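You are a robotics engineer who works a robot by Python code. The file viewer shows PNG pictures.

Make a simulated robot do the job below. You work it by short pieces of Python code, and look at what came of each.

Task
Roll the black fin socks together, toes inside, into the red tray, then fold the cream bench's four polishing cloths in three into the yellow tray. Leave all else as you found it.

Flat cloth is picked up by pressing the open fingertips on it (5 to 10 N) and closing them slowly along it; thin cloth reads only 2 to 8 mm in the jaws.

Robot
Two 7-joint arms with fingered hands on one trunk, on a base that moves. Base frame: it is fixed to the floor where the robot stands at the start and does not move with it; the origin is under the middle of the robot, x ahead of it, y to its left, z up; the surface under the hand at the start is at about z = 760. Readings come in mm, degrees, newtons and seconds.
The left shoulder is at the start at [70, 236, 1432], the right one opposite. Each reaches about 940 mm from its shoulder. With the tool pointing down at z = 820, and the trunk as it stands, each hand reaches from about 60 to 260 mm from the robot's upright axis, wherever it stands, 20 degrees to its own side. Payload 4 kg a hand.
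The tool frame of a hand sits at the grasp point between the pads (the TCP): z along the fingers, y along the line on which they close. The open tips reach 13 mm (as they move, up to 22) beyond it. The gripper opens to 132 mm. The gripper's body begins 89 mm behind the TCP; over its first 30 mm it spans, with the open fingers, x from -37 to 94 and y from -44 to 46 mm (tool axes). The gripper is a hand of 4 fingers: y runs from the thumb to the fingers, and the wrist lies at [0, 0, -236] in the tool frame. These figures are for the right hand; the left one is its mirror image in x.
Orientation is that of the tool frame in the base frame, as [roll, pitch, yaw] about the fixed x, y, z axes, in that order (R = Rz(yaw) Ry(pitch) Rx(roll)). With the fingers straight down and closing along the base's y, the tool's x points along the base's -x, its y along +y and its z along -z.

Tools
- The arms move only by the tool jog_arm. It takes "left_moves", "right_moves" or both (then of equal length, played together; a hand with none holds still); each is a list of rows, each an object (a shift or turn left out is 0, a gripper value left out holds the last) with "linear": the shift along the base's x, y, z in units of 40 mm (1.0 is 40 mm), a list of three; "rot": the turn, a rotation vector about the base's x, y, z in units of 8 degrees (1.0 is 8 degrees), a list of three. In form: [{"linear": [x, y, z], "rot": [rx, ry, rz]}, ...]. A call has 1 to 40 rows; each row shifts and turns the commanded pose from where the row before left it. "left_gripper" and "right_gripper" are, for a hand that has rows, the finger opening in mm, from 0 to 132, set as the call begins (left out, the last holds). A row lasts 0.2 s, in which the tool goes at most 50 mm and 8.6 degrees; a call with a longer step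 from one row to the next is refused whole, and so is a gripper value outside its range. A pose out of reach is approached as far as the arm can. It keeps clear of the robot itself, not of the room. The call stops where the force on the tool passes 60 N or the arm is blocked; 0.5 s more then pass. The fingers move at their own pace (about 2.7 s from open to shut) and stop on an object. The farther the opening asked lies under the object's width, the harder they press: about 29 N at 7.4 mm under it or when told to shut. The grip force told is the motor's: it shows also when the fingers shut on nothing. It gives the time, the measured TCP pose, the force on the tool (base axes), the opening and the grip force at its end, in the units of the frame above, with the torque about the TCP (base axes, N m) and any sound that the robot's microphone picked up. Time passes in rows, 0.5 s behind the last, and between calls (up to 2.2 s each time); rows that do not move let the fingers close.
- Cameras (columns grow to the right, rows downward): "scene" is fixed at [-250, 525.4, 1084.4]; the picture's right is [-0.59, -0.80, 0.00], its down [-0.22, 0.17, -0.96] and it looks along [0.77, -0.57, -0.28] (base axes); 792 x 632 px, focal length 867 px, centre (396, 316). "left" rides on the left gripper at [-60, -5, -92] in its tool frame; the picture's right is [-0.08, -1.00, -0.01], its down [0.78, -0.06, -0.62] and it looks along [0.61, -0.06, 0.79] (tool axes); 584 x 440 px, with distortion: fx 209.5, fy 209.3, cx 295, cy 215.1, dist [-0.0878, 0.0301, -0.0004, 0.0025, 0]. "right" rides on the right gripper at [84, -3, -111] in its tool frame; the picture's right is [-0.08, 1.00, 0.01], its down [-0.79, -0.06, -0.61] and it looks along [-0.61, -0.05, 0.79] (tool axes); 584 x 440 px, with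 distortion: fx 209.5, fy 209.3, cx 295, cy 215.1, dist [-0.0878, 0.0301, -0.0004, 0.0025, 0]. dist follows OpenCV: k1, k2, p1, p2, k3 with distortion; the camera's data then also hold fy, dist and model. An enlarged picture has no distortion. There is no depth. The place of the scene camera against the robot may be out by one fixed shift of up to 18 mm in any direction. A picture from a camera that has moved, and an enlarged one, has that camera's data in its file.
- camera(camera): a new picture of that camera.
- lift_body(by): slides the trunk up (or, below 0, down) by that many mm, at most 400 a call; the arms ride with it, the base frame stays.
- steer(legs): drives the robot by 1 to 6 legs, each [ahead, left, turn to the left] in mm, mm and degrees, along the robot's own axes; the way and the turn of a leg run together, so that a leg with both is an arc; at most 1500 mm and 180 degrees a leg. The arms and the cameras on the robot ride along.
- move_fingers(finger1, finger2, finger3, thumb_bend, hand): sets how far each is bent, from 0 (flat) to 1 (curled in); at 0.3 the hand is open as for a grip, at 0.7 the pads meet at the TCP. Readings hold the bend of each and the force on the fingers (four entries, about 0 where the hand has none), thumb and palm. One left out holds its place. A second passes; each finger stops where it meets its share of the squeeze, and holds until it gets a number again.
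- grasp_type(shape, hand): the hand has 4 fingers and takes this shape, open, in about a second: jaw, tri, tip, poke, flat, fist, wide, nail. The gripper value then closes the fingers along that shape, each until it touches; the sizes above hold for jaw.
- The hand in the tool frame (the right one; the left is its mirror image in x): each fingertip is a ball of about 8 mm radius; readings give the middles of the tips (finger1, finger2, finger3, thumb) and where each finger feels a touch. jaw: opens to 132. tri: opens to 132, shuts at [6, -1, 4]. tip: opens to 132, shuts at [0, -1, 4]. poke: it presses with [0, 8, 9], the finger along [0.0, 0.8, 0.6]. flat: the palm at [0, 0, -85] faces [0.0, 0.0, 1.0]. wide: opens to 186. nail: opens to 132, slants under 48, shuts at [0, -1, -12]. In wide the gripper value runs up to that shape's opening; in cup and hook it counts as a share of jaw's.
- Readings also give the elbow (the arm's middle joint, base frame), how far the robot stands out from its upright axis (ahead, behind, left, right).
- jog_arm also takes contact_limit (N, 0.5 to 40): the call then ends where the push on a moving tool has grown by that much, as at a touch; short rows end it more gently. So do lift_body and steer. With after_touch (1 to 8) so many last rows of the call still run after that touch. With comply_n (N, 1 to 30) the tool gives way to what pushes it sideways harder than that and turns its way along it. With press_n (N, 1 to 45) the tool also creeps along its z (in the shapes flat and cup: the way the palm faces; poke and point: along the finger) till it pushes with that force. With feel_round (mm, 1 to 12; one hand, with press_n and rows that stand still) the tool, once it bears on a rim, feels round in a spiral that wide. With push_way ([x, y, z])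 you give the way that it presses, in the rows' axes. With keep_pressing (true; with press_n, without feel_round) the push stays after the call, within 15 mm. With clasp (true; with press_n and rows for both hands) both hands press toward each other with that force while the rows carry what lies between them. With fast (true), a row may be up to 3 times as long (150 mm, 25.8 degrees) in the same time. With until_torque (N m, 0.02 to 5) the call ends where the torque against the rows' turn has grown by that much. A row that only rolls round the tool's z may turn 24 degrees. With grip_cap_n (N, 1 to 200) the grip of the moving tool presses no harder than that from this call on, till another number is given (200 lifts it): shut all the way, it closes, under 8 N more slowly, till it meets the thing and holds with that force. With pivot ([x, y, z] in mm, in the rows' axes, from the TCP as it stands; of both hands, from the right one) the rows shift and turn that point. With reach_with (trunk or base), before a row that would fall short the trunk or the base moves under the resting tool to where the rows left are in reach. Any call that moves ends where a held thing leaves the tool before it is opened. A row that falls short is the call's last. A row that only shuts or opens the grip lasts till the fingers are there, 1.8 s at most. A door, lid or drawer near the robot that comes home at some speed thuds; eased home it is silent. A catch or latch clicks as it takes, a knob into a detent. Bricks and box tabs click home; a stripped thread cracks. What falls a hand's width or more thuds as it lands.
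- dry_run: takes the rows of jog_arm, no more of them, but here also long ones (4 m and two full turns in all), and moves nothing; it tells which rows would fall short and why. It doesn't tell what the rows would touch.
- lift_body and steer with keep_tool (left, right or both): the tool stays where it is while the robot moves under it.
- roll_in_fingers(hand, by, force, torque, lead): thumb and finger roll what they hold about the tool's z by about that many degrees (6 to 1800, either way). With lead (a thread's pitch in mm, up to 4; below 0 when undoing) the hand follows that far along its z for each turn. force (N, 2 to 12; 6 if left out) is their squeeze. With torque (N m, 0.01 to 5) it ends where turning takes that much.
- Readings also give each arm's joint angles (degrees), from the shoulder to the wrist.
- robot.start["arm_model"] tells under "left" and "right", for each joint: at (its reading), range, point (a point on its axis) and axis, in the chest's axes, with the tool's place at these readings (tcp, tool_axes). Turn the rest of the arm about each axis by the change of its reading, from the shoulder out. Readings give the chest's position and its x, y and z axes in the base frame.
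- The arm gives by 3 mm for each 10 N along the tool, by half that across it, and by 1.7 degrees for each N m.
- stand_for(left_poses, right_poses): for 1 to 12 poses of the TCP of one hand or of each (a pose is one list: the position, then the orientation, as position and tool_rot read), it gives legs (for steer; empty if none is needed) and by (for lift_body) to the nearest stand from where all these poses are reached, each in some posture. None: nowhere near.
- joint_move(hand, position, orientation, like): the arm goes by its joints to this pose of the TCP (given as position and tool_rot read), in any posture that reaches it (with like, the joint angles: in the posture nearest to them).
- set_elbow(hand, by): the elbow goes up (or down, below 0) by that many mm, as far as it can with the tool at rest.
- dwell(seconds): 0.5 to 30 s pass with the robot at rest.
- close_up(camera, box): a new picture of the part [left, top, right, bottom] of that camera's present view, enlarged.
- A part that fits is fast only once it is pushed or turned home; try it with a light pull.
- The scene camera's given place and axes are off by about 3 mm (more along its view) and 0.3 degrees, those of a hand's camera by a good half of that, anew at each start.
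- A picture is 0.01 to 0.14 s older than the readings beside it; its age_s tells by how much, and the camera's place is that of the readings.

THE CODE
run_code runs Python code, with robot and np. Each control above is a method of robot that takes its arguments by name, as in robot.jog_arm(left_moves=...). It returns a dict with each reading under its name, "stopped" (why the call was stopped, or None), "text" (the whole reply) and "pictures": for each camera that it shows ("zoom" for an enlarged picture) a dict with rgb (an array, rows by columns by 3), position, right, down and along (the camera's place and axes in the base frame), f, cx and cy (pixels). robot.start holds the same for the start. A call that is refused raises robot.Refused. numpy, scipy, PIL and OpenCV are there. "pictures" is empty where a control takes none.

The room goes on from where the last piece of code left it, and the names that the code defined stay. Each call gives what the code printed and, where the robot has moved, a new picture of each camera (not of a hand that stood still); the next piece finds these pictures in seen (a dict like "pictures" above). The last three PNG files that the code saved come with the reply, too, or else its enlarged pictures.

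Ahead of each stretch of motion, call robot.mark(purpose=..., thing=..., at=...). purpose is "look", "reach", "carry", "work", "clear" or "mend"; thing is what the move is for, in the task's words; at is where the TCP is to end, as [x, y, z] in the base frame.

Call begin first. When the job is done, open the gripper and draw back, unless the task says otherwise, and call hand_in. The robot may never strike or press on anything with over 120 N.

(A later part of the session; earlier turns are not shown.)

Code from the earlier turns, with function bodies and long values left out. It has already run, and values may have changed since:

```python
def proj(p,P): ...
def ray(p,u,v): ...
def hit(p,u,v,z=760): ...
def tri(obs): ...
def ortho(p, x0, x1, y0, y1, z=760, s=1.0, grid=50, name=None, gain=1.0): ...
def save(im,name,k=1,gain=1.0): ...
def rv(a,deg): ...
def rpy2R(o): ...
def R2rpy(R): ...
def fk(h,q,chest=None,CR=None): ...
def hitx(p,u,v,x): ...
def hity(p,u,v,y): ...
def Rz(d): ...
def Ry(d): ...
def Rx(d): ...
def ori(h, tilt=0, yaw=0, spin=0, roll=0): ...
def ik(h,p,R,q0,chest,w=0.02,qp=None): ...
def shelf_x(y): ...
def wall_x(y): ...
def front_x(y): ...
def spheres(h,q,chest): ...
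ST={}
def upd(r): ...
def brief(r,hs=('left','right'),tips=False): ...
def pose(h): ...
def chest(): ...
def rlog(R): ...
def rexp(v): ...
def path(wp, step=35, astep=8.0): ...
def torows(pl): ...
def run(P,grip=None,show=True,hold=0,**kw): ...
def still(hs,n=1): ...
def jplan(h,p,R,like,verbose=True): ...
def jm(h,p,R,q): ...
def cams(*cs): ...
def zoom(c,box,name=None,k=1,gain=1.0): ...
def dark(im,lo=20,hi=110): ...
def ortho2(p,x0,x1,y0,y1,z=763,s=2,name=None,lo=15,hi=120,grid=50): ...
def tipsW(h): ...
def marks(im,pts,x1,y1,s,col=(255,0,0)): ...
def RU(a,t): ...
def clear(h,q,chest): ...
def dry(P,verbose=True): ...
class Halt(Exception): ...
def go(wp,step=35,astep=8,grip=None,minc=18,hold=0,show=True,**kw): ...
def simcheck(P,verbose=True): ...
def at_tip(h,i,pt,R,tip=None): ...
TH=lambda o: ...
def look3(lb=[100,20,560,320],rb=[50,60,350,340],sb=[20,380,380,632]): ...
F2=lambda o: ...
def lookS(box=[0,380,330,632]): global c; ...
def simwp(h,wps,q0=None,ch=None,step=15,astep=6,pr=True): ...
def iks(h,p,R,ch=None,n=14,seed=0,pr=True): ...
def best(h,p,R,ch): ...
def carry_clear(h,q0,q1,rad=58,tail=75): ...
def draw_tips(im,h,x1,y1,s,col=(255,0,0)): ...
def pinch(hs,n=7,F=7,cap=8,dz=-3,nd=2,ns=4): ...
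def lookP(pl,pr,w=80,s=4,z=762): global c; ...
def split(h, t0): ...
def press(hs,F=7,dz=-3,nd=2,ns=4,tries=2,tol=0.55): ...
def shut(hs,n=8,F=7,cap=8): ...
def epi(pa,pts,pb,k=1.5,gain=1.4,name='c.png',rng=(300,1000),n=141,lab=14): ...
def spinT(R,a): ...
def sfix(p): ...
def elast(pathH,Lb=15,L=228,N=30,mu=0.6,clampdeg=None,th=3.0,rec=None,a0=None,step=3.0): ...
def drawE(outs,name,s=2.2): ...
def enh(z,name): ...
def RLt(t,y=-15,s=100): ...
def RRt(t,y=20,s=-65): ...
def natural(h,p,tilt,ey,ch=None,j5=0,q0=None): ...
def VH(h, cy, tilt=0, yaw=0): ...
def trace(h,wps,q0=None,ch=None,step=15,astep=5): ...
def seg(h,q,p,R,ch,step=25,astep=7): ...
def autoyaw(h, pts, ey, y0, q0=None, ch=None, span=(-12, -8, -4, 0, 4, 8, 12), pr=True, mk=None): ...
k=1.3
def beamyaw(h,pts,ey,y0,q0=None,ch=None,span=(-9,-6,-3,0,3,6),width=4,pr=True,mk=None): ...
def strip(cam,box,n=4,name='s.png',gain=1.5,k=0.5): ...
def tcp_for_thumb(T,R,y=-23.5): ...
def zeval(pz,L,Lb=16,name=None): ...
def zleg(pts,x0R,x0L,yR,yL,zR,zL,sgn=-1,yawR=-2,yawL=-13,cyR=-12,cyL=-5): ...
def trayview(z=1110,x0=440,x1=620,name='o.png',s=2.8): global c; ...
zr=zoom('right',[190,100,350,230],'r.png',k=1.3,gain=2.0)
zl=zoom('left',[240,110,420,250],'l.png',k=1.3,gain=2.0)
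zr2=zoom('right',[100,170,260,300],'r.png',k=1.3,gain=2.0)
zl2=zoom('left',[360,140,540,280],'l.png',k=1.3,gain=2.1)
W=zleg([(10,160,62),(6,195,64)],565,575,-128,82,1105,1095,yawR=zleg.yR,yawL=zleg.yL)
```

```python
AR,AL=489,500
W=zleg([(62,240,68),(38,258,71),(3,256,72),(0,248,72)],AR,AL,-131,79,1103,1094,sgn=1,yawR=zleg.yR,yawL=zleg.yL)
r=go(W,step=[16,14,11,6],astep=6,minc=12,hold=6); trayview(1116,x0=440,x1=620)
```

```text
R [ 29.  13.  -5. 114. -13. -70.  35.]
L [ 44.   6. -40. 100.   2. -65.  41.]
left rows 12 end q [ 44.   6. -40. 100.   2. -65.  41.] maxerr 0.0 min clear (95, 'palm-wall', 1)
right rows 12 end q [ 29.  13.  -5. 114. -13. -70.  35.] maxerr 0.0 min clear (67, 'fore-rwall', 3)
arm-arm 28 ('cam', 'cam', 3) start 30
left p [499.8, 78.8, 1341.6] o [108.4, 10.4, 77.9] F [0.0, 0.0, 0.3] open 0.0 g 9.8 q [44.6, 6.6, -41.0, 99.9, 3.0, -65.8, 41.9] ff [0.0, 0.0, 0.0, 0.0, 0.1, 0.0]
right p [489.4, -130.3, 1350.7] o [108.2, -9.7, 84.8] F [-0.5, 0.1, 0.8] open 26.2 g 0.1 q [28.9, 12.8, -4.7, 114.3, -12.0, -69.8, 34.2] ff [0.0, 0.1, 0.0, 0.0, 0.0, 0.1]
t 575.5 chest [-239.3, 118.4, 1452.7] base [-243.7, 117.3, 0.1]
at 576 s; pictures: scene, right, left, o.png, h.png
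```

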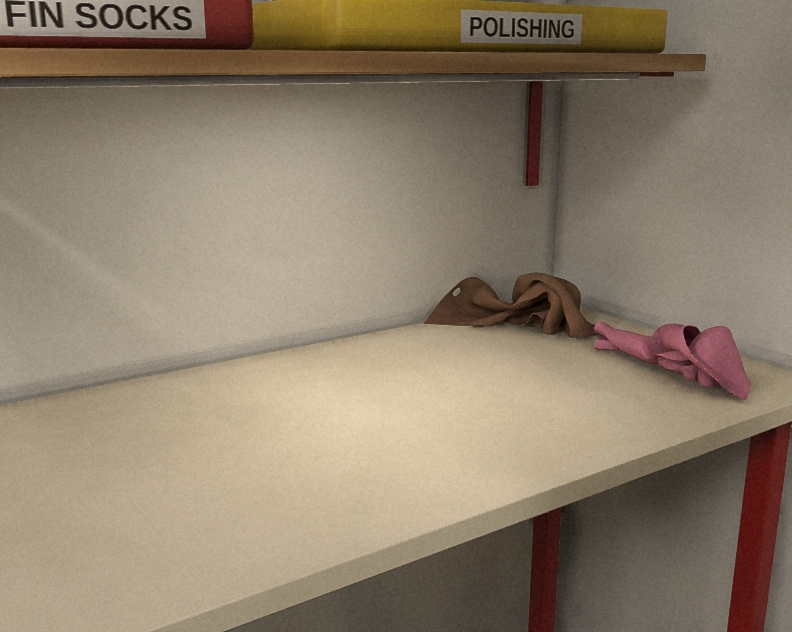

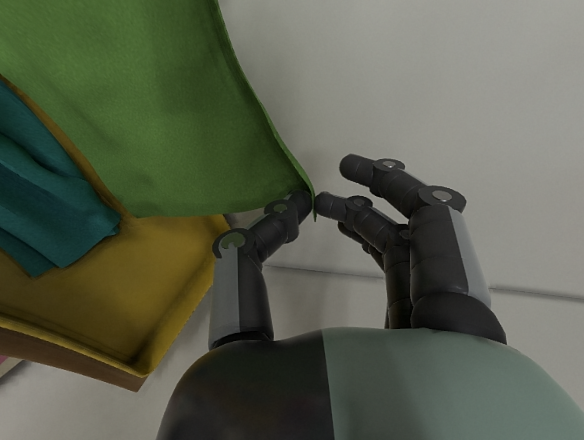

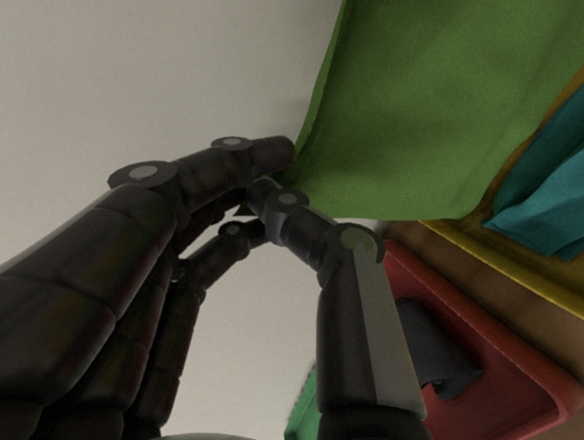

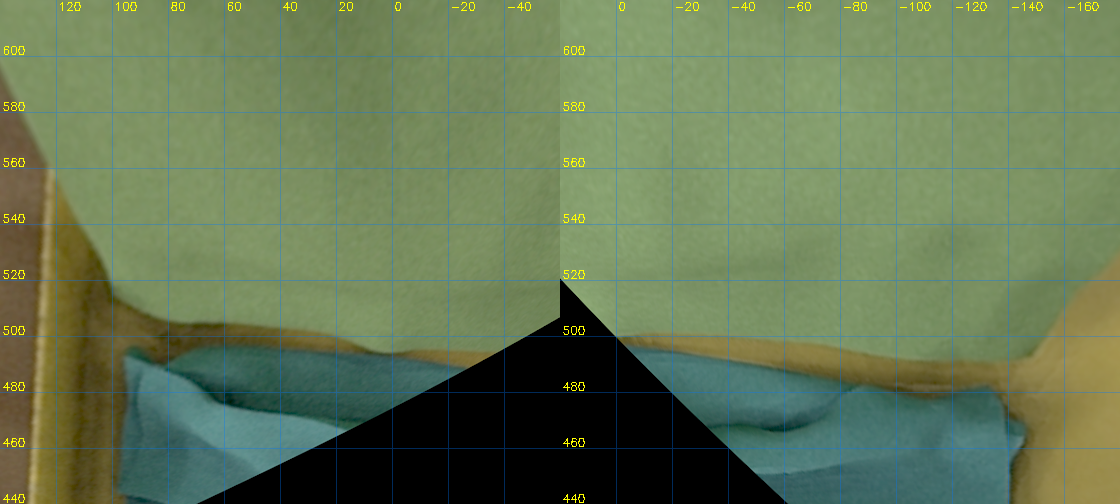

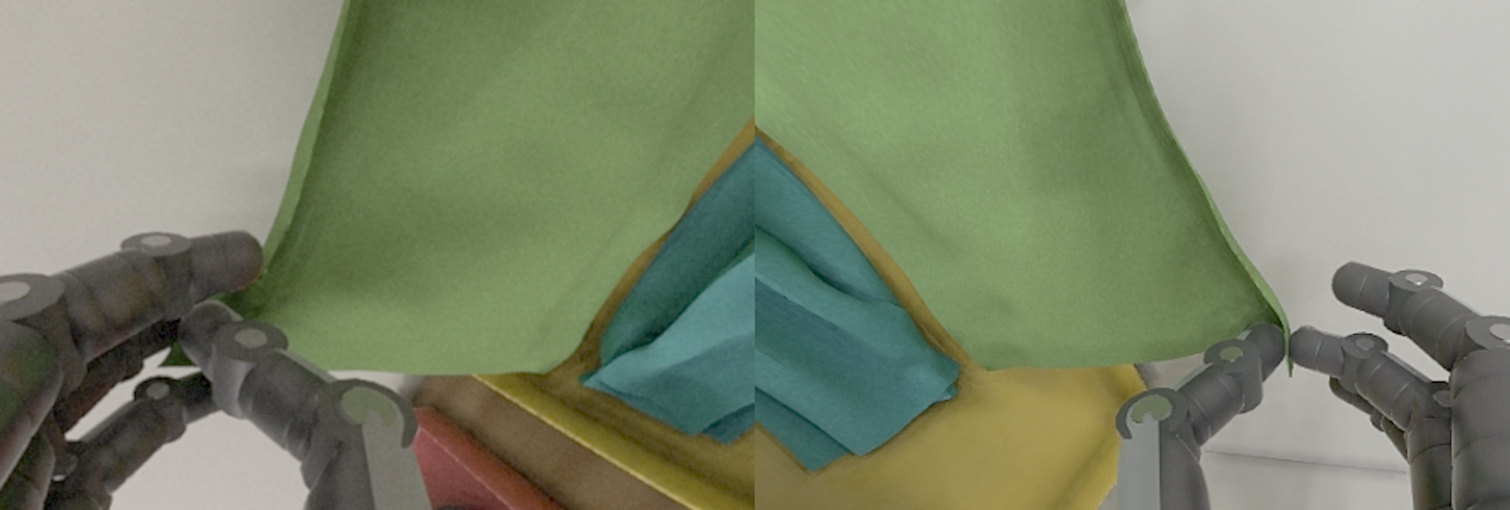

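```python
robot.mark(purpose='work',thing='green polishing cloth',at=[566,-131,1252])
W=zleg([(8,240,71),(17,226,70),(55,190,66),(77,150,61)],AR,AL,-131,79,1103,1094,sgn=1,yawR=zleg.yR,yawL=zleg.yL)
r=go(W,step=[7,9,13,13],astep=6,minc=12,hold=2); trayview(1104,x0=440,x1=620)
```

```text
R [ 36.  14. -13.  91.  -7. -65.  33.]
L [ 50.   0. -41.  74.  -0. -60.  41.]
left rows 13 end q [ 50.   0. -41.  74.  -0. -60.  41.] maxerr 0.0 min clear (81, 'palm-wall', 13)
right rows 13 end q [ 36.  14. -13.  91.  -7. -65.  33.] maxerr 0.0 min clear (75, 'fore-rwall', 13)
arm-arm 28 ('cam', 'cam', 13) start 41
left p [577.3, 79.5, 1244.4] o [118.9, 4.3, 82.2] F [-0.2, 0.1, 0.0] open 0.0 g 9.6 q [49.8, 0.4, -40.7, 74.7, 0.4, -60.2, 39.6] ff [0.0, 0.1, 0.0, 0.0, 0.1, 0.0]
right p [565.6, -130.9, 1252.8] o [119.1, -5.9, 81.9] F [-0.2, 0.1, 0.7] open 26.2 g 0.0 q [36.0, 13.8, -12.6, 92.0, -6.7, -65.4, 32.3] ff [0.0, 0.1, 0.0, 0.1, 0.0, 0.0]
t 579.2 chest [-238.7, 118.2, 1452.9] base [-243.7, 117.3, 0.1]
at 579 s; pictures: scene, right, left, o.png, h.png
```

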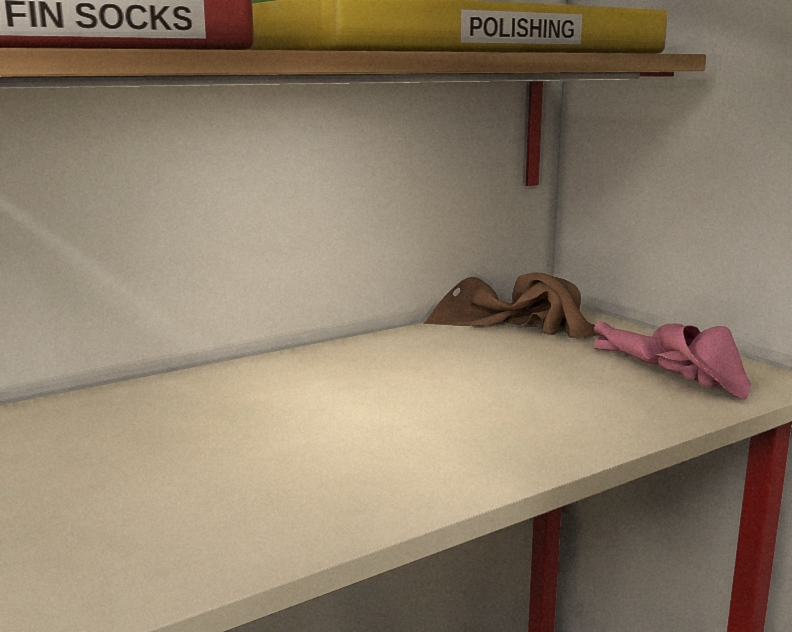

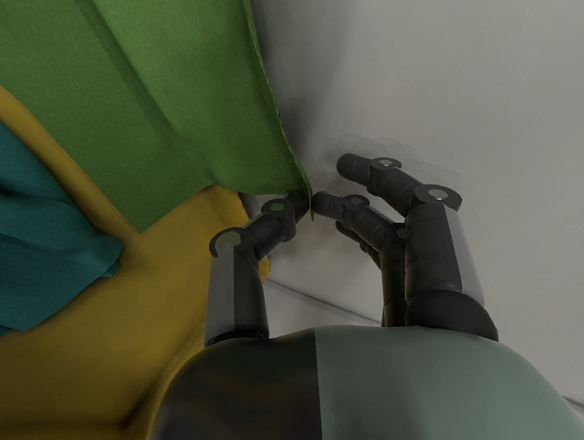

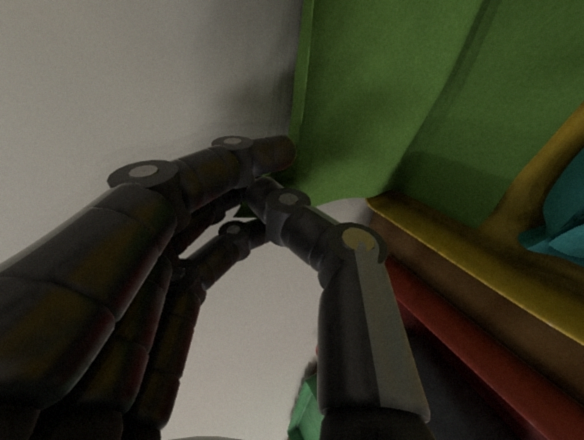

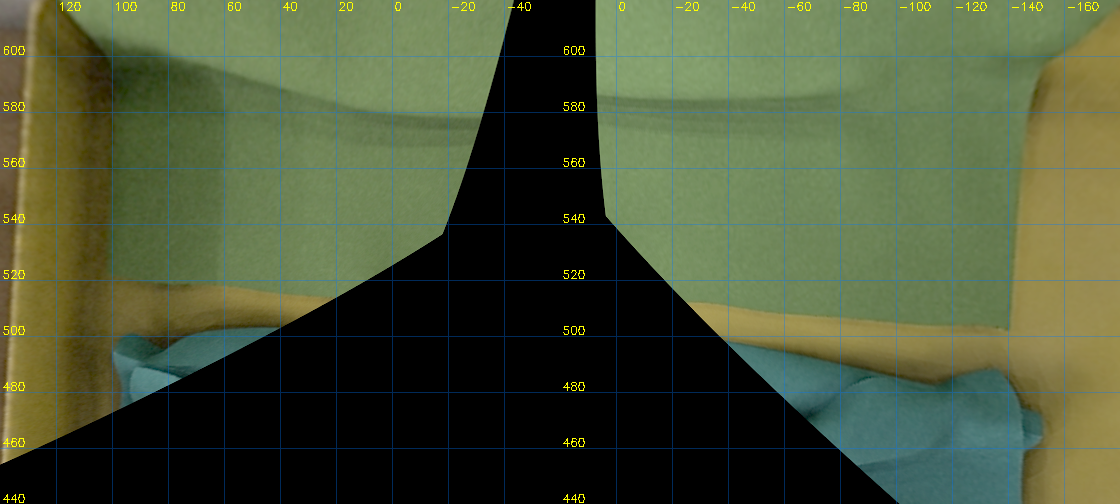

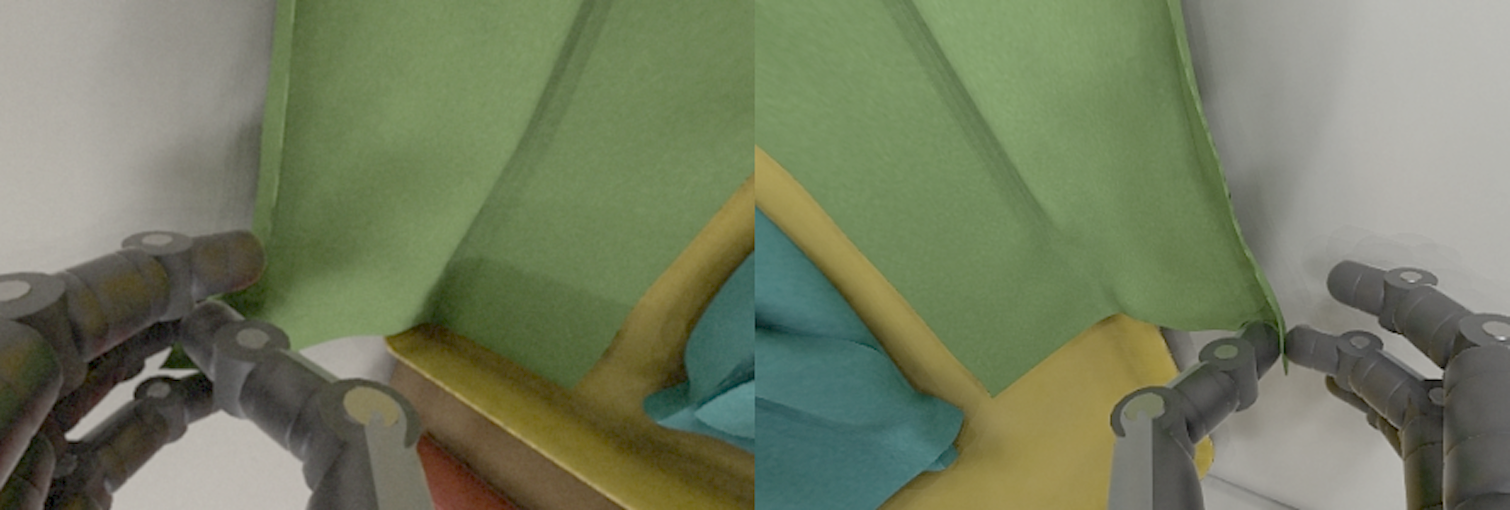

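```python
ER,EL=502,515
W=zleg([(45,138,59),(-2,107,55),(-25,73,50)],ER,EL,-131,79,1103,1094,sgn=1,yawR=zleg.yR,yawL=zleg.yL)
r=go(W,step=13,astep=6,minc=12,hold=2); trayview(1112,x0=440,x1=620)
```

```text
R [ 24.  14. -11. 104.  -8. -77.  34.]
L [ 39.   2. -41.  87.  -1. -72.  40.]
left rows 11 end q [ 39.   2. -41.  87.  -1. -72.  40.] maxerr 0.0 min clear (50, 'palm-tray', 11)
right rows 11 end q [ 24.  14. -11. 104.  -8. -77.  34.] maxerr 0.0 min clear (59, 'palm-tray', 11)
arm-arm 22 ('cam', 'cam', 11) start 28
left rows 11 end q [ 39.   2. -41.  87.  -1. -72.  40.] maxerr 0.0 min clear (50, 'palm-tray', 11)
right rows 11 end q [ 24.  14. -11. 104.  -8. -77.  34.] maxerr 0.0 min clear (59, 'palm-tray', 11)
arm-arm 22 ('cam', 'cam', 11) start 28
Traceback (most recent call last):
  File "code258", line 3, in <module>
    r=go(W,step=13,astep=6,minc=12,hold=2); trayview(1112,x0=440,x1=620)
  File "code32", line 41, in go
    if W<minc: simcheck(P); raise Halt('clearance %s'%W)
                            ^^^^^^^^^^^^^^^^^^^^^^^^^^^^
Halt: clearance -1
at 579 s; pictures: none, as the robot has not moved
```

```python
W=zleg([(45,138,59),(-2,107,55),(-25,73,50)],ER,EL,-131,79,1103,1094,sgn=1,yawR=-5,yawL=-9,cyR=-20,cyL=-12)
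r=go(W,step=13,astep=6,minc=12,hold=2); trayview(1112,x0=440,x1=620)
```

```text
R [ 24.  13. -11. 104.  -2. -77.  35.]
L [ 42.   4. -47.  86.  -1. -75.  38.]
left rows 11 end q [ 42.   4. -47.  86.  -1. -75.  38.] maxerr 0.0 min clear (50, 'palm-tray', 11)
right rows 11 end q [ 23.  13. -11. 104.  -2. -77.  35.] maxerr 0.0 min clear (59, 'palm-tray', 11)
arm-arm 29 ('cam', 'cam', 1) start 28
left p [489.8, 78.8, 1166.6] o [130.3, -4.3, 80.0] F [0.0, -0.5, 0.6] open 0.0 g 9.9 q [42.1, 3.5, -46.2, 86.0, -0.5, -74.6, 36.8] ff [0.0, 0.0, 0.0, 0.0, 0.0, 0.0]
right p [476.7, -130.8, 1176.2] o [130.2, -9.3, 74.4] F [-0.2, 0.4, 0.5] open 26.2 g 0.0 q [23.4, 13.0, -11.4, 104.3, -1.8, -76.9, 34.8] ff [0.0, 0.1, 0.1, 0.0, 0.0, 0.1]
t 582.0 chest [-239.4, 118.4, 1452.8] base [-243.7, 117.3, 0.1]
at 582 s; pictures: scene, right, left, o.png, h.png
```

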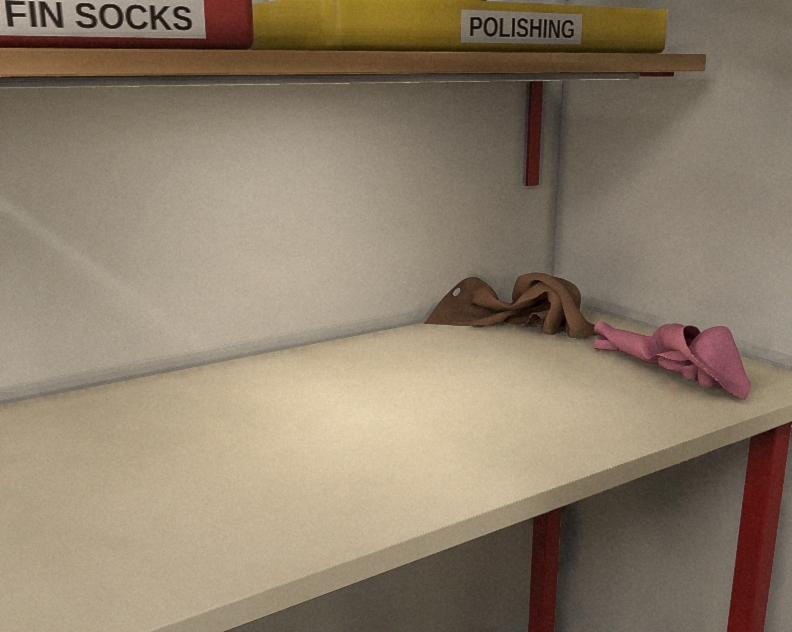

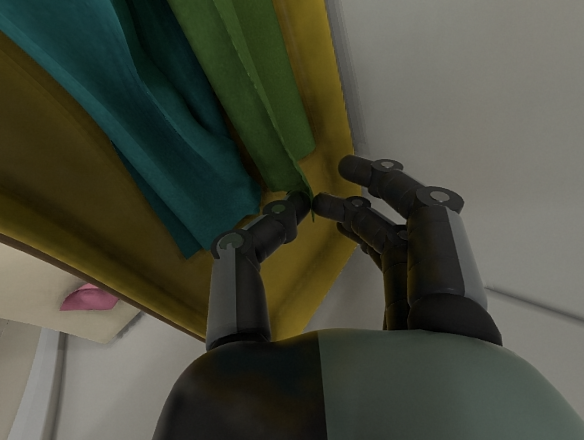

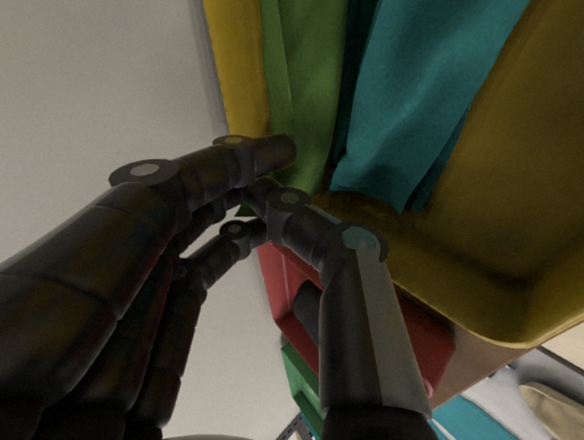

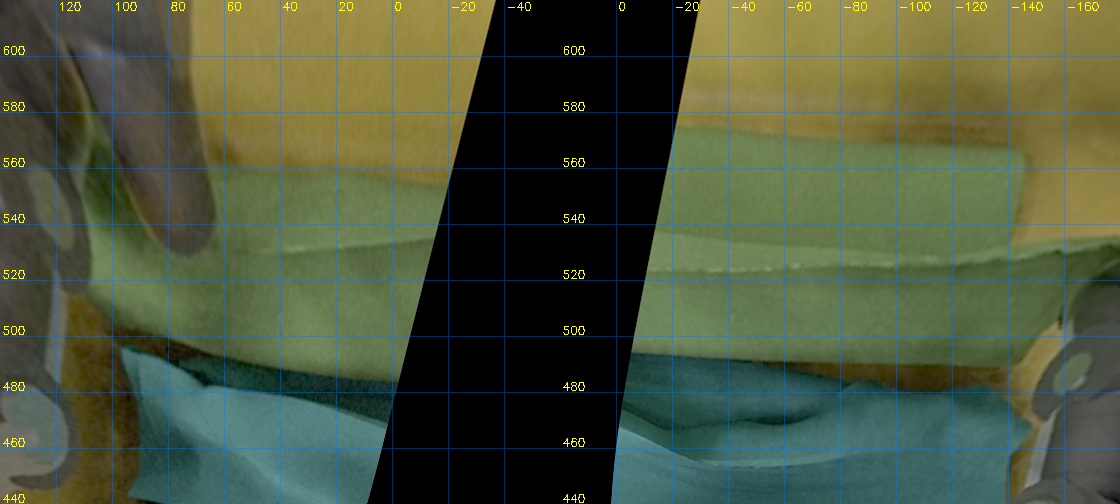

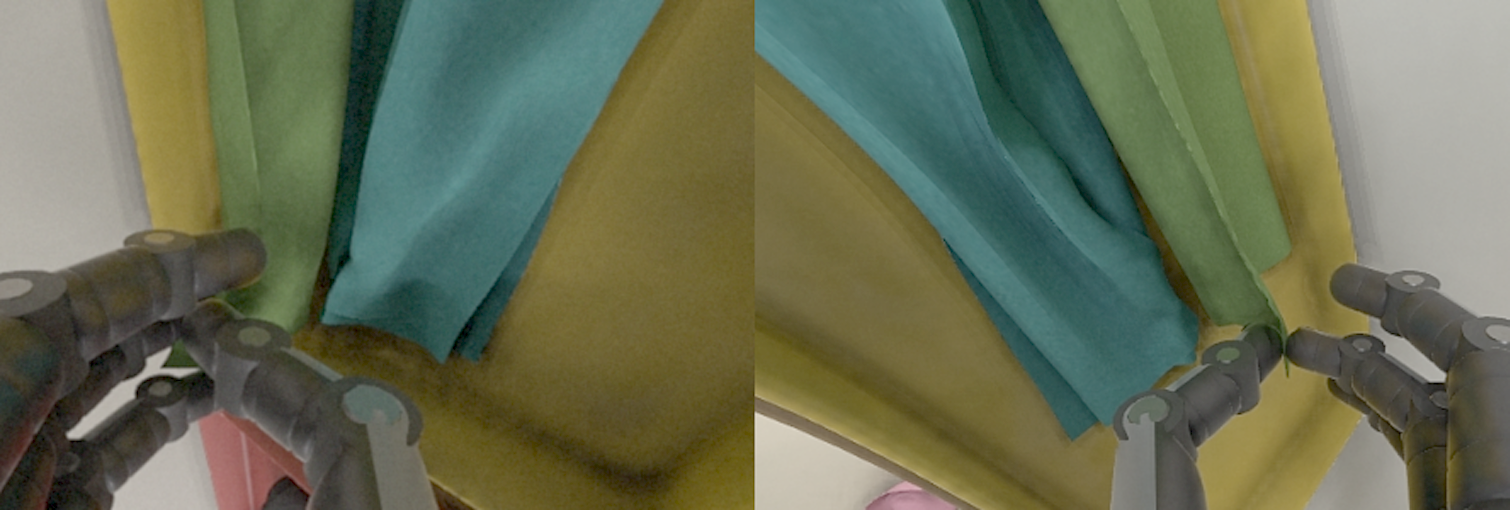

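```python
WR=beamyaw('right',[((512,-131,1177),-20,48),((546,-131,1156),-20,43),((562,-131,1133),-20,38)],-190,zleg.yR,span=(-3,0,3))
WL=beamyaw('left',[((524,79,1168),-12,48),((556,79,1151),-12,43),((571,79,1131),-12,38)],350,zleg.yL,span=(-3,0,3))
r=go({'left':WL,'right':WR},step=12,astep=6,minc=12,hold=2); trayview(1118,x0=460,x1=620)
```

```text
right [ 512. -131. 1177.] 48 -11 [ 31.  13. -15.  95.  -1. -78.  35.] 0.0 -190 -189 -189 (63, 'palm-tray')
right [ 546. -131. 1156.] 43 -14 [ 38.  11. -16.  82.  -1. -77.  35.] 0.0 -182 -175 -175 (48, 'palm-tray')
right [ 562. -131. 1133.] 38 -17 [ 43.   9. -17.  72.  -2. -78.  34.] 0.0 -163 -163 -163 (32, 'palm-tray')
left [ 524.   79. 1168.] 48 -6 [ 45.  -1. -42.  76.  -4. -72.  35.] 0.0 329 340 329 (54, 'palm-tray')
left [ 556.   79. 1151.] 43 -6 [ 50.  -6. -36.  62.  -7. -69.  33.] 0.0 300 314 300 (43, 'palm-tray')
left [ 571.   79. 1131.] 38 -6 [ 55.  -9. -33.  50. -13. -67.  35.] 0.0 283 283 283 (30, 'palm-tray')
left rows 10 end q [ 55.  -9. -33.  50. -13. -67.  35.] maxerr 0.0 min clear (30, 'palm-tray', 10)
right rows 10 end q [ 43.   9. -17.  72.  -2. -78.  34.] maxerr 0.0 min clear (32, 'palm-tray', 10)
arm-arm 18 ('cam', 'cam', 10) start 30
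left rows 10 end q [ 55.  -9. -33.  50. -13. -67.  35.] maxerr 0.0 min clear (30, 'palm-tray', 10)
right rows 10 end q [ 43.   9. -17.  72.  -2. -78.  34.] maxerr 0.0 min clear (32, 'palm-tray', 10)
arm-arm 18 ('cam', 'cam', 10) start 30
Traceback (most recent call last):
  File "code260", line 3, in <module>
    r=go({'left':WL,'right':WR},step=12,astep=6,minc=12,hold=2); trayview(1118,x0=460,x1=620)
  File "code32", line 41, in go
    if W<minc: simcheck(P); raise Halt('clearance %s'%W)
                            ^^^^^^^^^^^^^^^^^^^^^^^^^^^^
Halt: clearance -1
at 582 s; pictures: none, as the robot has not moved
```

```python
import inspect
for h in ('left','right'): print(h,ST[h+'_position'],ST[h+'_tool_rot'],ST[h+'_joint angles'])
trayview()
```

```text
left [489.8, 78.8, 1166.6] [130.3, -4.3, 80.0] [42.1, 3.5, -46.2, 86.0, -0.5, -74.6, 36.8]
right [476.7, -130.8, 1176.2] [130.2, -9.3, 74.4] [23.4, 13.0, -11.4, 104.3, -1.8, -76.9, 34.8]
at 582 s; pictures: o.png, h.png
```

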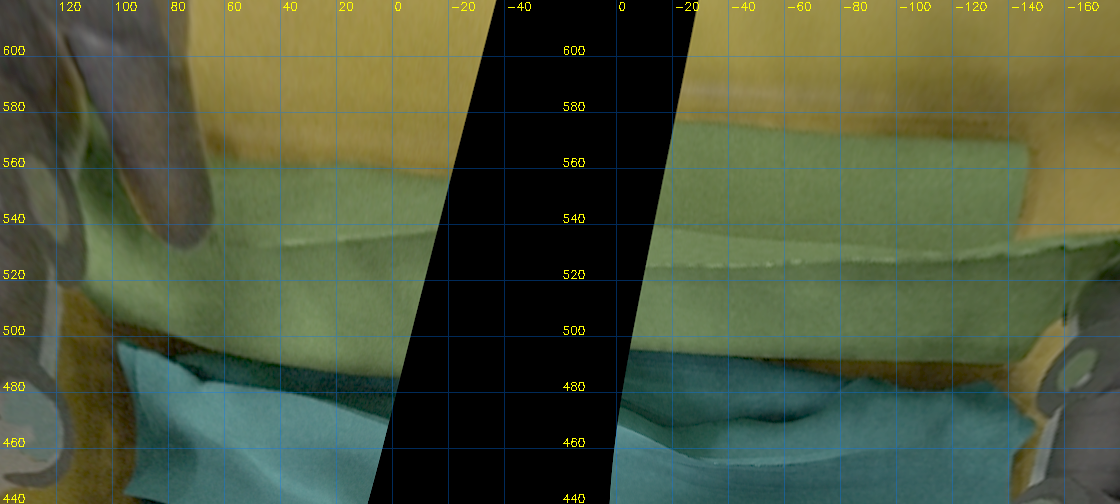

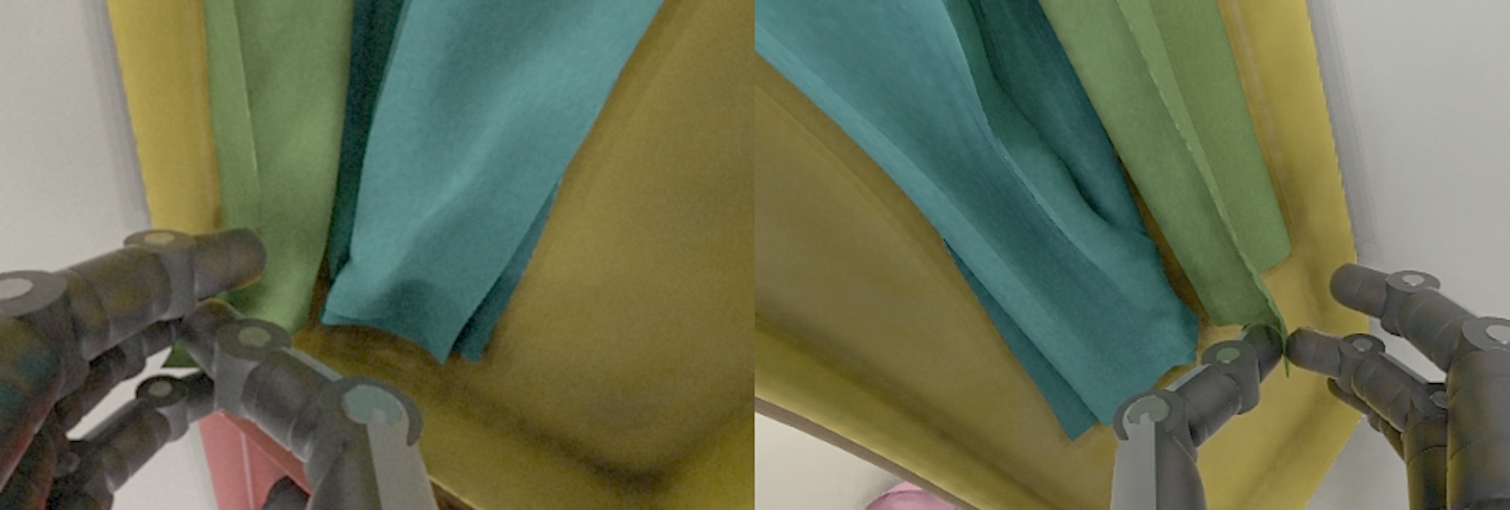

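```python
import itertools
ch=chest()
ptsR=[((512,-131,1177),48),((546,-131,1156),44),((562,-131,1134),41)]
ptsL=[((524,79,1168),48),((556,79,1151),44),((571,79,1131),41)]
def simarm(h,pts,cys,yaws):
    q=np.array(ST[h+'_joint angles'],float); out=[]; W=[]; em=0; cl=(1e9,''); ey=[]
    for (p,t),cy,y in zip(pts,cys,yaws):
        R=VH(h,cy,t,y); q,e,el=seg(h,q,np.array(p,float),R,ch,step=15,astep=4); em=max(em,e); ey+=el
        out.append(spheres(h,q,ch)); W.append((np.array(p,float),R)); cl=min(cl,clear(h,q,ch))
    return dict(sp=out,W=W,q=q,em=em,cl=cl,ey=(min(ey),max(ey)))
OR={};OL={}
for cy in (-20,-26,-32):
    for y in (-8,-4,0,4):
        OR[cy,y]=simarm('right',ptsR,np.linspace(-20,cy,4)[1:],np.linspace(-8,y,4)[1:])
for cy in (-12,-18,-24):
    for y in (-6,-10,-14,-18):
        OL[cy,y]=simarm('left',ptsL,np.linspace(-12,cy,4)[1:],np.linspace(-6,y,4)[1:])
for k_,v in OR.items(): print('R',k_,v['q'].round(),round(v['em'],1),v['cl'],np.round(v['ey']))
for k_,v in OL.items(): print('L',k_,v['q'].round(),round(v['em'],1),v['cl'],np.round(v['ey']))
res=[]
for a,b in itertools.product(OR,OL):
    g=min(min(np.linalg.norm(u[0]-w[0])-u[1]-w[1] for u in A for w in B) for A,B in zip(OR[a]['sp'],OL[b]['sp']))
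    res.append((round(g),a,b))
res.sort(reverse=True)
print(res[:100:3])
```

```text
R (-20, -8) [ 39.   7.  -9.  76.  -5. -73.  32.] 0.0 (29, 'palm-tray') [-184. -155.]
R (-20, -4) [ 38.   5.  -4.  76.  -7. -73.  31.] 0.0 (29, 'palm-tray') [-181. -146.]
R (-20, 0) [ 38.   3.   0.  76. -10. -72.  29.] 0.0 (29, 'palm-tray') [-178. -136.]
R (-20, 4) [ 38.   1.   5.  75. -13. -72.  28.] 0.0 (29, 'palm-tray') [-176. -126.]
R (-26, -8) [ 38.   6.  -9.  76.  -2. -73.  35.] 0.0 (29, 'palm-tray') [-184. -150.]
R (-26, -4) [ 38.   4.  -4.  76.  -5. -73.  34.] 0.0 (29, 'palm-tray') [-181. -141.]
R (-26, 0) [ 38.   2.   1.  76.  -7. -73.  32.] 0.0 (29, 'palm-tray') [-178. -131.]
R (-26, 4) [ 38.   0.   6.  76. -10. -73.  31.] 0.0 (29, 'palm-tray') [-175. -121.]
R (-32, -8) [ 38.   5.  -8.  76.   0. -73.  38.] 0.0 (29, 'palm-tray') [-183. -146.]
R (-32, -4) [ 38.   3.  -3.  76.  -2. -73.  37.] 0.0 (29, 'palm-tray') [-180. -136.]
R (-32, 0) [ 38.   1.   1.  76.  -5. -73.  35.] 0.0 (29, 'palm-tray') [-178. -126.]
R (-32, 4) [ 38.  -1.   6.  76.  -7. -73.  34.] 0.0 (29, 'palm-tray') [-175. -116.]
L (-12, -6) [ 53.  -8. -34.  54.  -8. -65.  32.] 0.0 (26, 'palm-tray') [288. 344.]
L (-12, -10) [ 51.  -8. -31.  55. -10. -64.  31.] 0.0 (26, 'palm-tray') [289. 344.]
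L (-12, -14) [ 50.  -8. -27.  55. -12. -63.  31.] 0.0 (26, 'palm-tray') [289. 344.]
L (-12, -18) [ 50.  -9. -23.  55. -15. -63.  30.] 0.0 (26, 'palm-tray') [288. 343.]
L (-18, -6) [ 53.  -7. -35.  53. -10. -65.  29.] 0.0 (26, 'palm-tray') [291. 345.]
L (-18, -10) [ 52.  -7. -32.  54. -12. -64.  28.] 0.0 (26, 'palm-tray') [293. 344.]
L (-18, -14) [ 51.  -8. -28.  55. -15. -63.  28.] 0.0 (26, 'palm-tray') [293. 344.]
L (-18, -18) [ 50.  -8. -25.  55. -17. -62.  27.] 0.0 (26, 'palm-tray') [292. 344.]
L (-24, -6) [ 54.  -7. -36.  53. -13. -65.  26.] 0.0 (24, 'cam-tray') [294. 345.]
L (-24, -10) [ 53.  -7. -33.  54. -15. -64.  26.] 0.0 (26, 'palm-tray') [296. 345.]
L (-24, -14) [ 52.  -7. -29.  55. -17. -63.  25.] 0.0 (26, 'palm-tray') [297. 344.]
L (-24, -18) [ 51.  -7. -26.  55. -19. -62.  25.] 0.0 (26, 'palm-tray') [297. 344.]
[(47, (-32, 4), (-24, -14)), (46, (-32, 4), (-24, -10)), (45, (-32, 4), (-24, -6)), (44, (-32, 4), (-12, -18)), (43, (-20, 4), (-24, -18)), (43, (-26, 4), (-24, -6)), (43, (-32, 4), (-12, -14)), (43, (-32, 0), (-18, -18)), (43, (-32, -4), (-24, -18)), (42, (-26, 4), (-18, -10)), (42, (-32, 4), (-12, -10)), (42, (-32, -4), (-24, -14)), (41, (-26, 4), (-12, -14)), (41, (-26, 0), (-24, -10)), (41, (-32, -4), (-18, -18)), (40, (-20, 4), (-18, -10)), (40, (-20, 0), (-24, -14)), (40, (-26, 0), (-12, -18)), (40, (-26, -4), (-24, -14)), (40, (-32, -4), (-18, -14)), (40, (-32, -8), (-24, -18)), (39, (-20, 0), (-18, -18)), (39, (-26, 0), (-12, -14)), (39, (-26, -4), (-18, -18)), (39, (-32, -4), (-12, -14)), (39, (-32, -4), (-18, -10)), (38, (-20, 4), (-12, -10)), (38, (-20, -4), (-24, -18)), (38, (-26, -4), (-24, -6)), (38, (-32, -8), (-18, -14)), (37, (-20, 0), (-12, -14)), (37, (-20, -4), (-18, -18)), (37, (-26, 0), (-12, -6)), (37, (-26, -8), (-24, -10))]
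at 582 s; pictures: none, as the robot has not moved
```

```python
WR=OR[-20,0]['W']; WL=OL[-12,-14]['W']
for h,W in (('right',WR),('left',WL)):
    p,R=W[-1]; print(h,ST[h+'_fingertips'],np.round([p+R@np.array(f) for f in ST[h+'_fingertips']]))
```

```text
right [[22.9, 24.7, 6.6], [0.1, 7.4, 0.7], [-23.1, 24.2, 5.7], [0.0, -10.9, 2.4]] [[ 590. -118. 1149.]
 [ 568. -133. 1138.]
 [ 577. -161. 1139.]
 [ 556. -127. 1125.]]
left [[-22.5, -5.1, 2.8], [-0.6, 14.4, 8.2], [22.7, -2.2, 2.8], [0.0, 2.3, 0.5]] [[ 564.   57. 1126.]
 [ 587.   75. 1134.]
 [ 576.  101. 1127.]
 [ 573.   79. 1132.]]
at 582 s; pictures: none, as the robot has not moved
```

```python
WR=[(p.copy(),R) for p,R in WR]; WL=[(p.copy(),R) for p,R in WL]
WR[-1][0][0]=558; WL[-1][0][0]=569
robot.mark(purpose='work',thing='green polishing cloth',at=[558,-131,1134])
r=go({'left':WL,'right':WR},step=14,astep=5,hold=1)
trayview()
```

```text
left rows 8 end q [ 50.  -8. -27.  56. -12. -64.  31.] maxerr 0.0 min clear (26, 'palm-tray', 8)
right rows 8 end q [ 37.   3.   1.  77. -10. -73.  29.] maxerr 0.0 min clear (29, 'palm-tray', 8)
arm-arm 32 ('cam', 'cam', 1) start 30
left p [568.8, 78.8, 1131.1] o [139.0, 1.0, 77.5] F [-0.2, 0.3, 0.3] open 0.0 g 10.2 q [49.9, -8.2, -27.5, 57.0, -11.8, -64.4, 30.4] ff [0.0, 0.0, 0.0, 0.1, 0.0, 0.1]
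right p [558.0, -131.1, 1134.5] o [141.1, -13.2, 74.4] F [-0.3, 0.1, 0.4] open 26.2 g 0.0 q [37.2, 2.6, 1.0, 77.5, -9.7, -73.5, 28.7] ff [0.1, 0.1, 0.0, 0.0, 0.0, 0.1]
t 584.3 chest [-238.6, 118.3, 1452.9] base [-243.7, 117.3, 0.1]
at 584 s; pictures: scene, right, left, o.png, h.png
```

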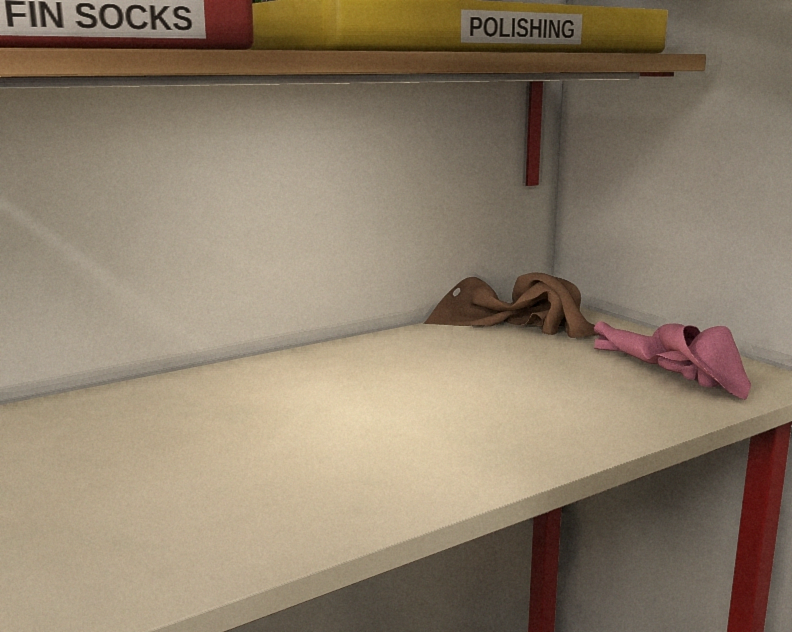

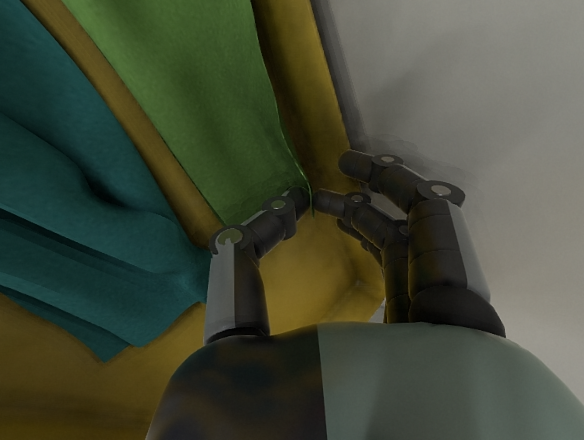

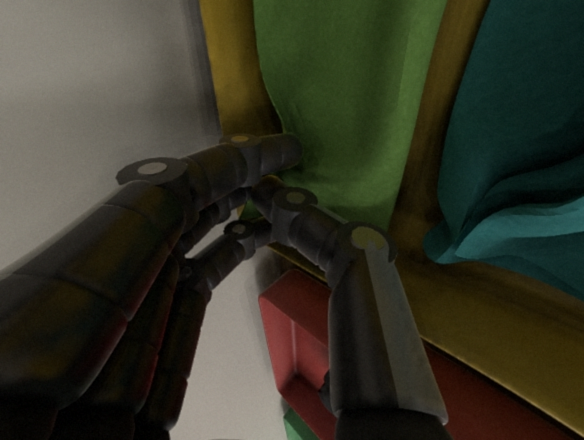

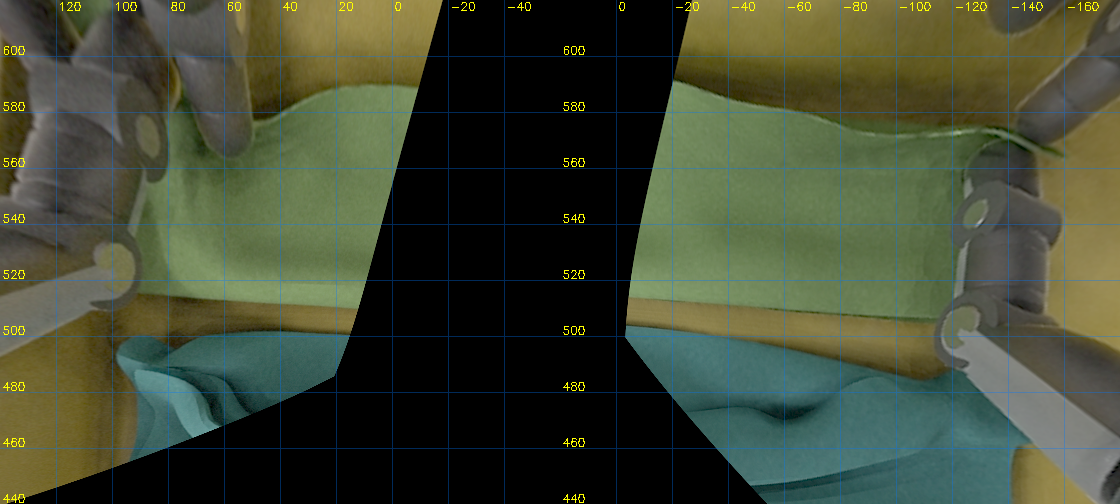

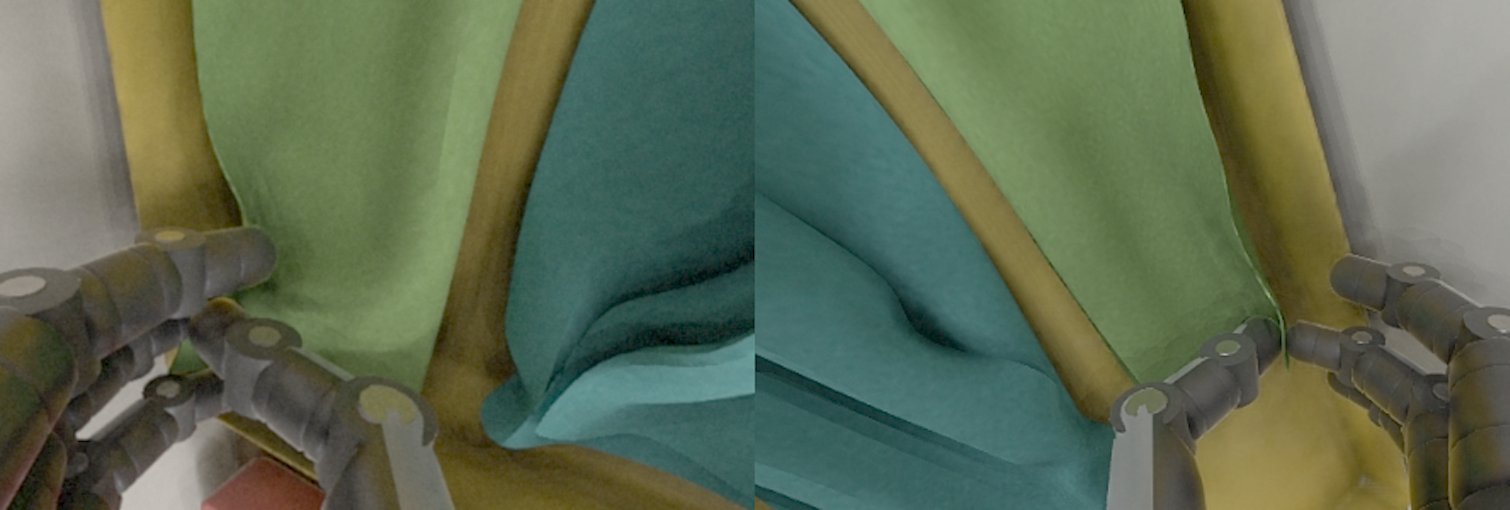

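```python
robot.mark(purpose='clear',thing='green polishing cloth',at=[545,-131,1180])
r=upd(robot.move_fingers(hand='right',finger2=0.62,thumb_bend=0.64)); brief(r,['right'],tips=True)
pl,Rl=pose('left'); pr_,Rr=pose('right')
r=go({'left':[(pl+[-1,0,2],Rl),(pl+[-3,0,6],Rl)],'right':[(pr_+[0,0,2],Rr),(pr_+[-1,0,5],Rr)]},step=2,grip={'left':22},hold=1)
brief(r,tips=True)
trayview()
```

```text
right p [558.5, -131.3, 1134.1] o [141.1, -13.1, 74.4] F [-0.2, 0.1, 0.6] open 33.9 g 0.0 q [37.2, 2.6, 0.9, 77.4, -9.7, -73.5, 28.8] ff [0.0, 0.1, 0.0, 0.0, 0.0, 0.0]
   tips [[22.9, 24.7, 6.6], [0.4, 20.0, 4.4], [-23.1, 24.2, 5.7], [0.3, -19.1, 2.8]] [0.6, 0.63, 0.6, 0.64] fingers
t 585.3 chest [-238.2, 118.2, 1452.9] base [-243.7, 117.3, 0.1]
left rows 5 end q [ 50.  -8. -27.  58. -12. -65.  30.] maxerr 0.0 min clear (27, 'palm-tray', 1)
right rows 5 end q [ 37.   3.   1.  78. -10. -74.  29.] maxerr 0.0 min clear (30, 'palm-tray', 1)
left p [566.5, 78.7, 1136.9] o [139.0, 1.0, 77.5] F [0.3, 0.4, -0.1] open 22.2 g 0.1 q [49.7, -8.1, -27.2, 58.3, -12.0, -65.6, 30.5] ff [0.0, 0.0, 0.0, 0.1, 0.0, 0.1]
right p [557.3, -131.5, 1139.3] o [141.0, -13.1, 74.4] F [0.0, 0.1, 0.5] open 34.1 g 0.2 q [37.4, 2.5, 1.1, 78.0, -9.8, -74.2, 28.7] ff [0.0, 0.0, 0.0, 0.0, 0.0, 0.0]
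t 586.8 chest [-238.3, 118.2, 1452.9] base [-243.7, 117.3, 0.1]
left p [566.5, 78.7, 1136.9] o [139.0, 1.0, 77.5] F [0.3, 0.4, -0.1] open 22.2 g 0.1 q [49.7, -8.1, -27.2, 58.3, -12.0, -65.6, 30.5] ff [0.0, 0.0, 0.0, 0.1, 0.0, 0.1]
   tips [[-23.2, 18.7, 5.0], [-0.3, 18.8, 5.2], [23.2, 19.4, 5.0], [0.6, -20.7, 4.5]] [0.63, 0.63, 0.64, 0.63] jaw
right p [557.3, -131.5, 1139.3] o [141.0, -13.1, 74.4] F [0.0, 0.1, 0.5] open 34.1 g 0.2 q [37.4, 2.5, 1.1, 78.0, -9.8, -74.2, 28.7] ff [0.0, 0.0, 0.0, 0.0, 0.0, 0.0]
   tips [[22.9, 24.7, 6.6], [0.0, 21.1, 5.0], [-23.1, 24.2, 5.7], [0.3, -19.1, 2.8]] [0.6, 0.62, 0.6, 0.64] fingers
t 586.8 chest [-238.3, 118.2, 1452.9] base [-243.7, 117.3, 0.1]
at 587 s; pictures: scene, right, left, o.png, h.png
```

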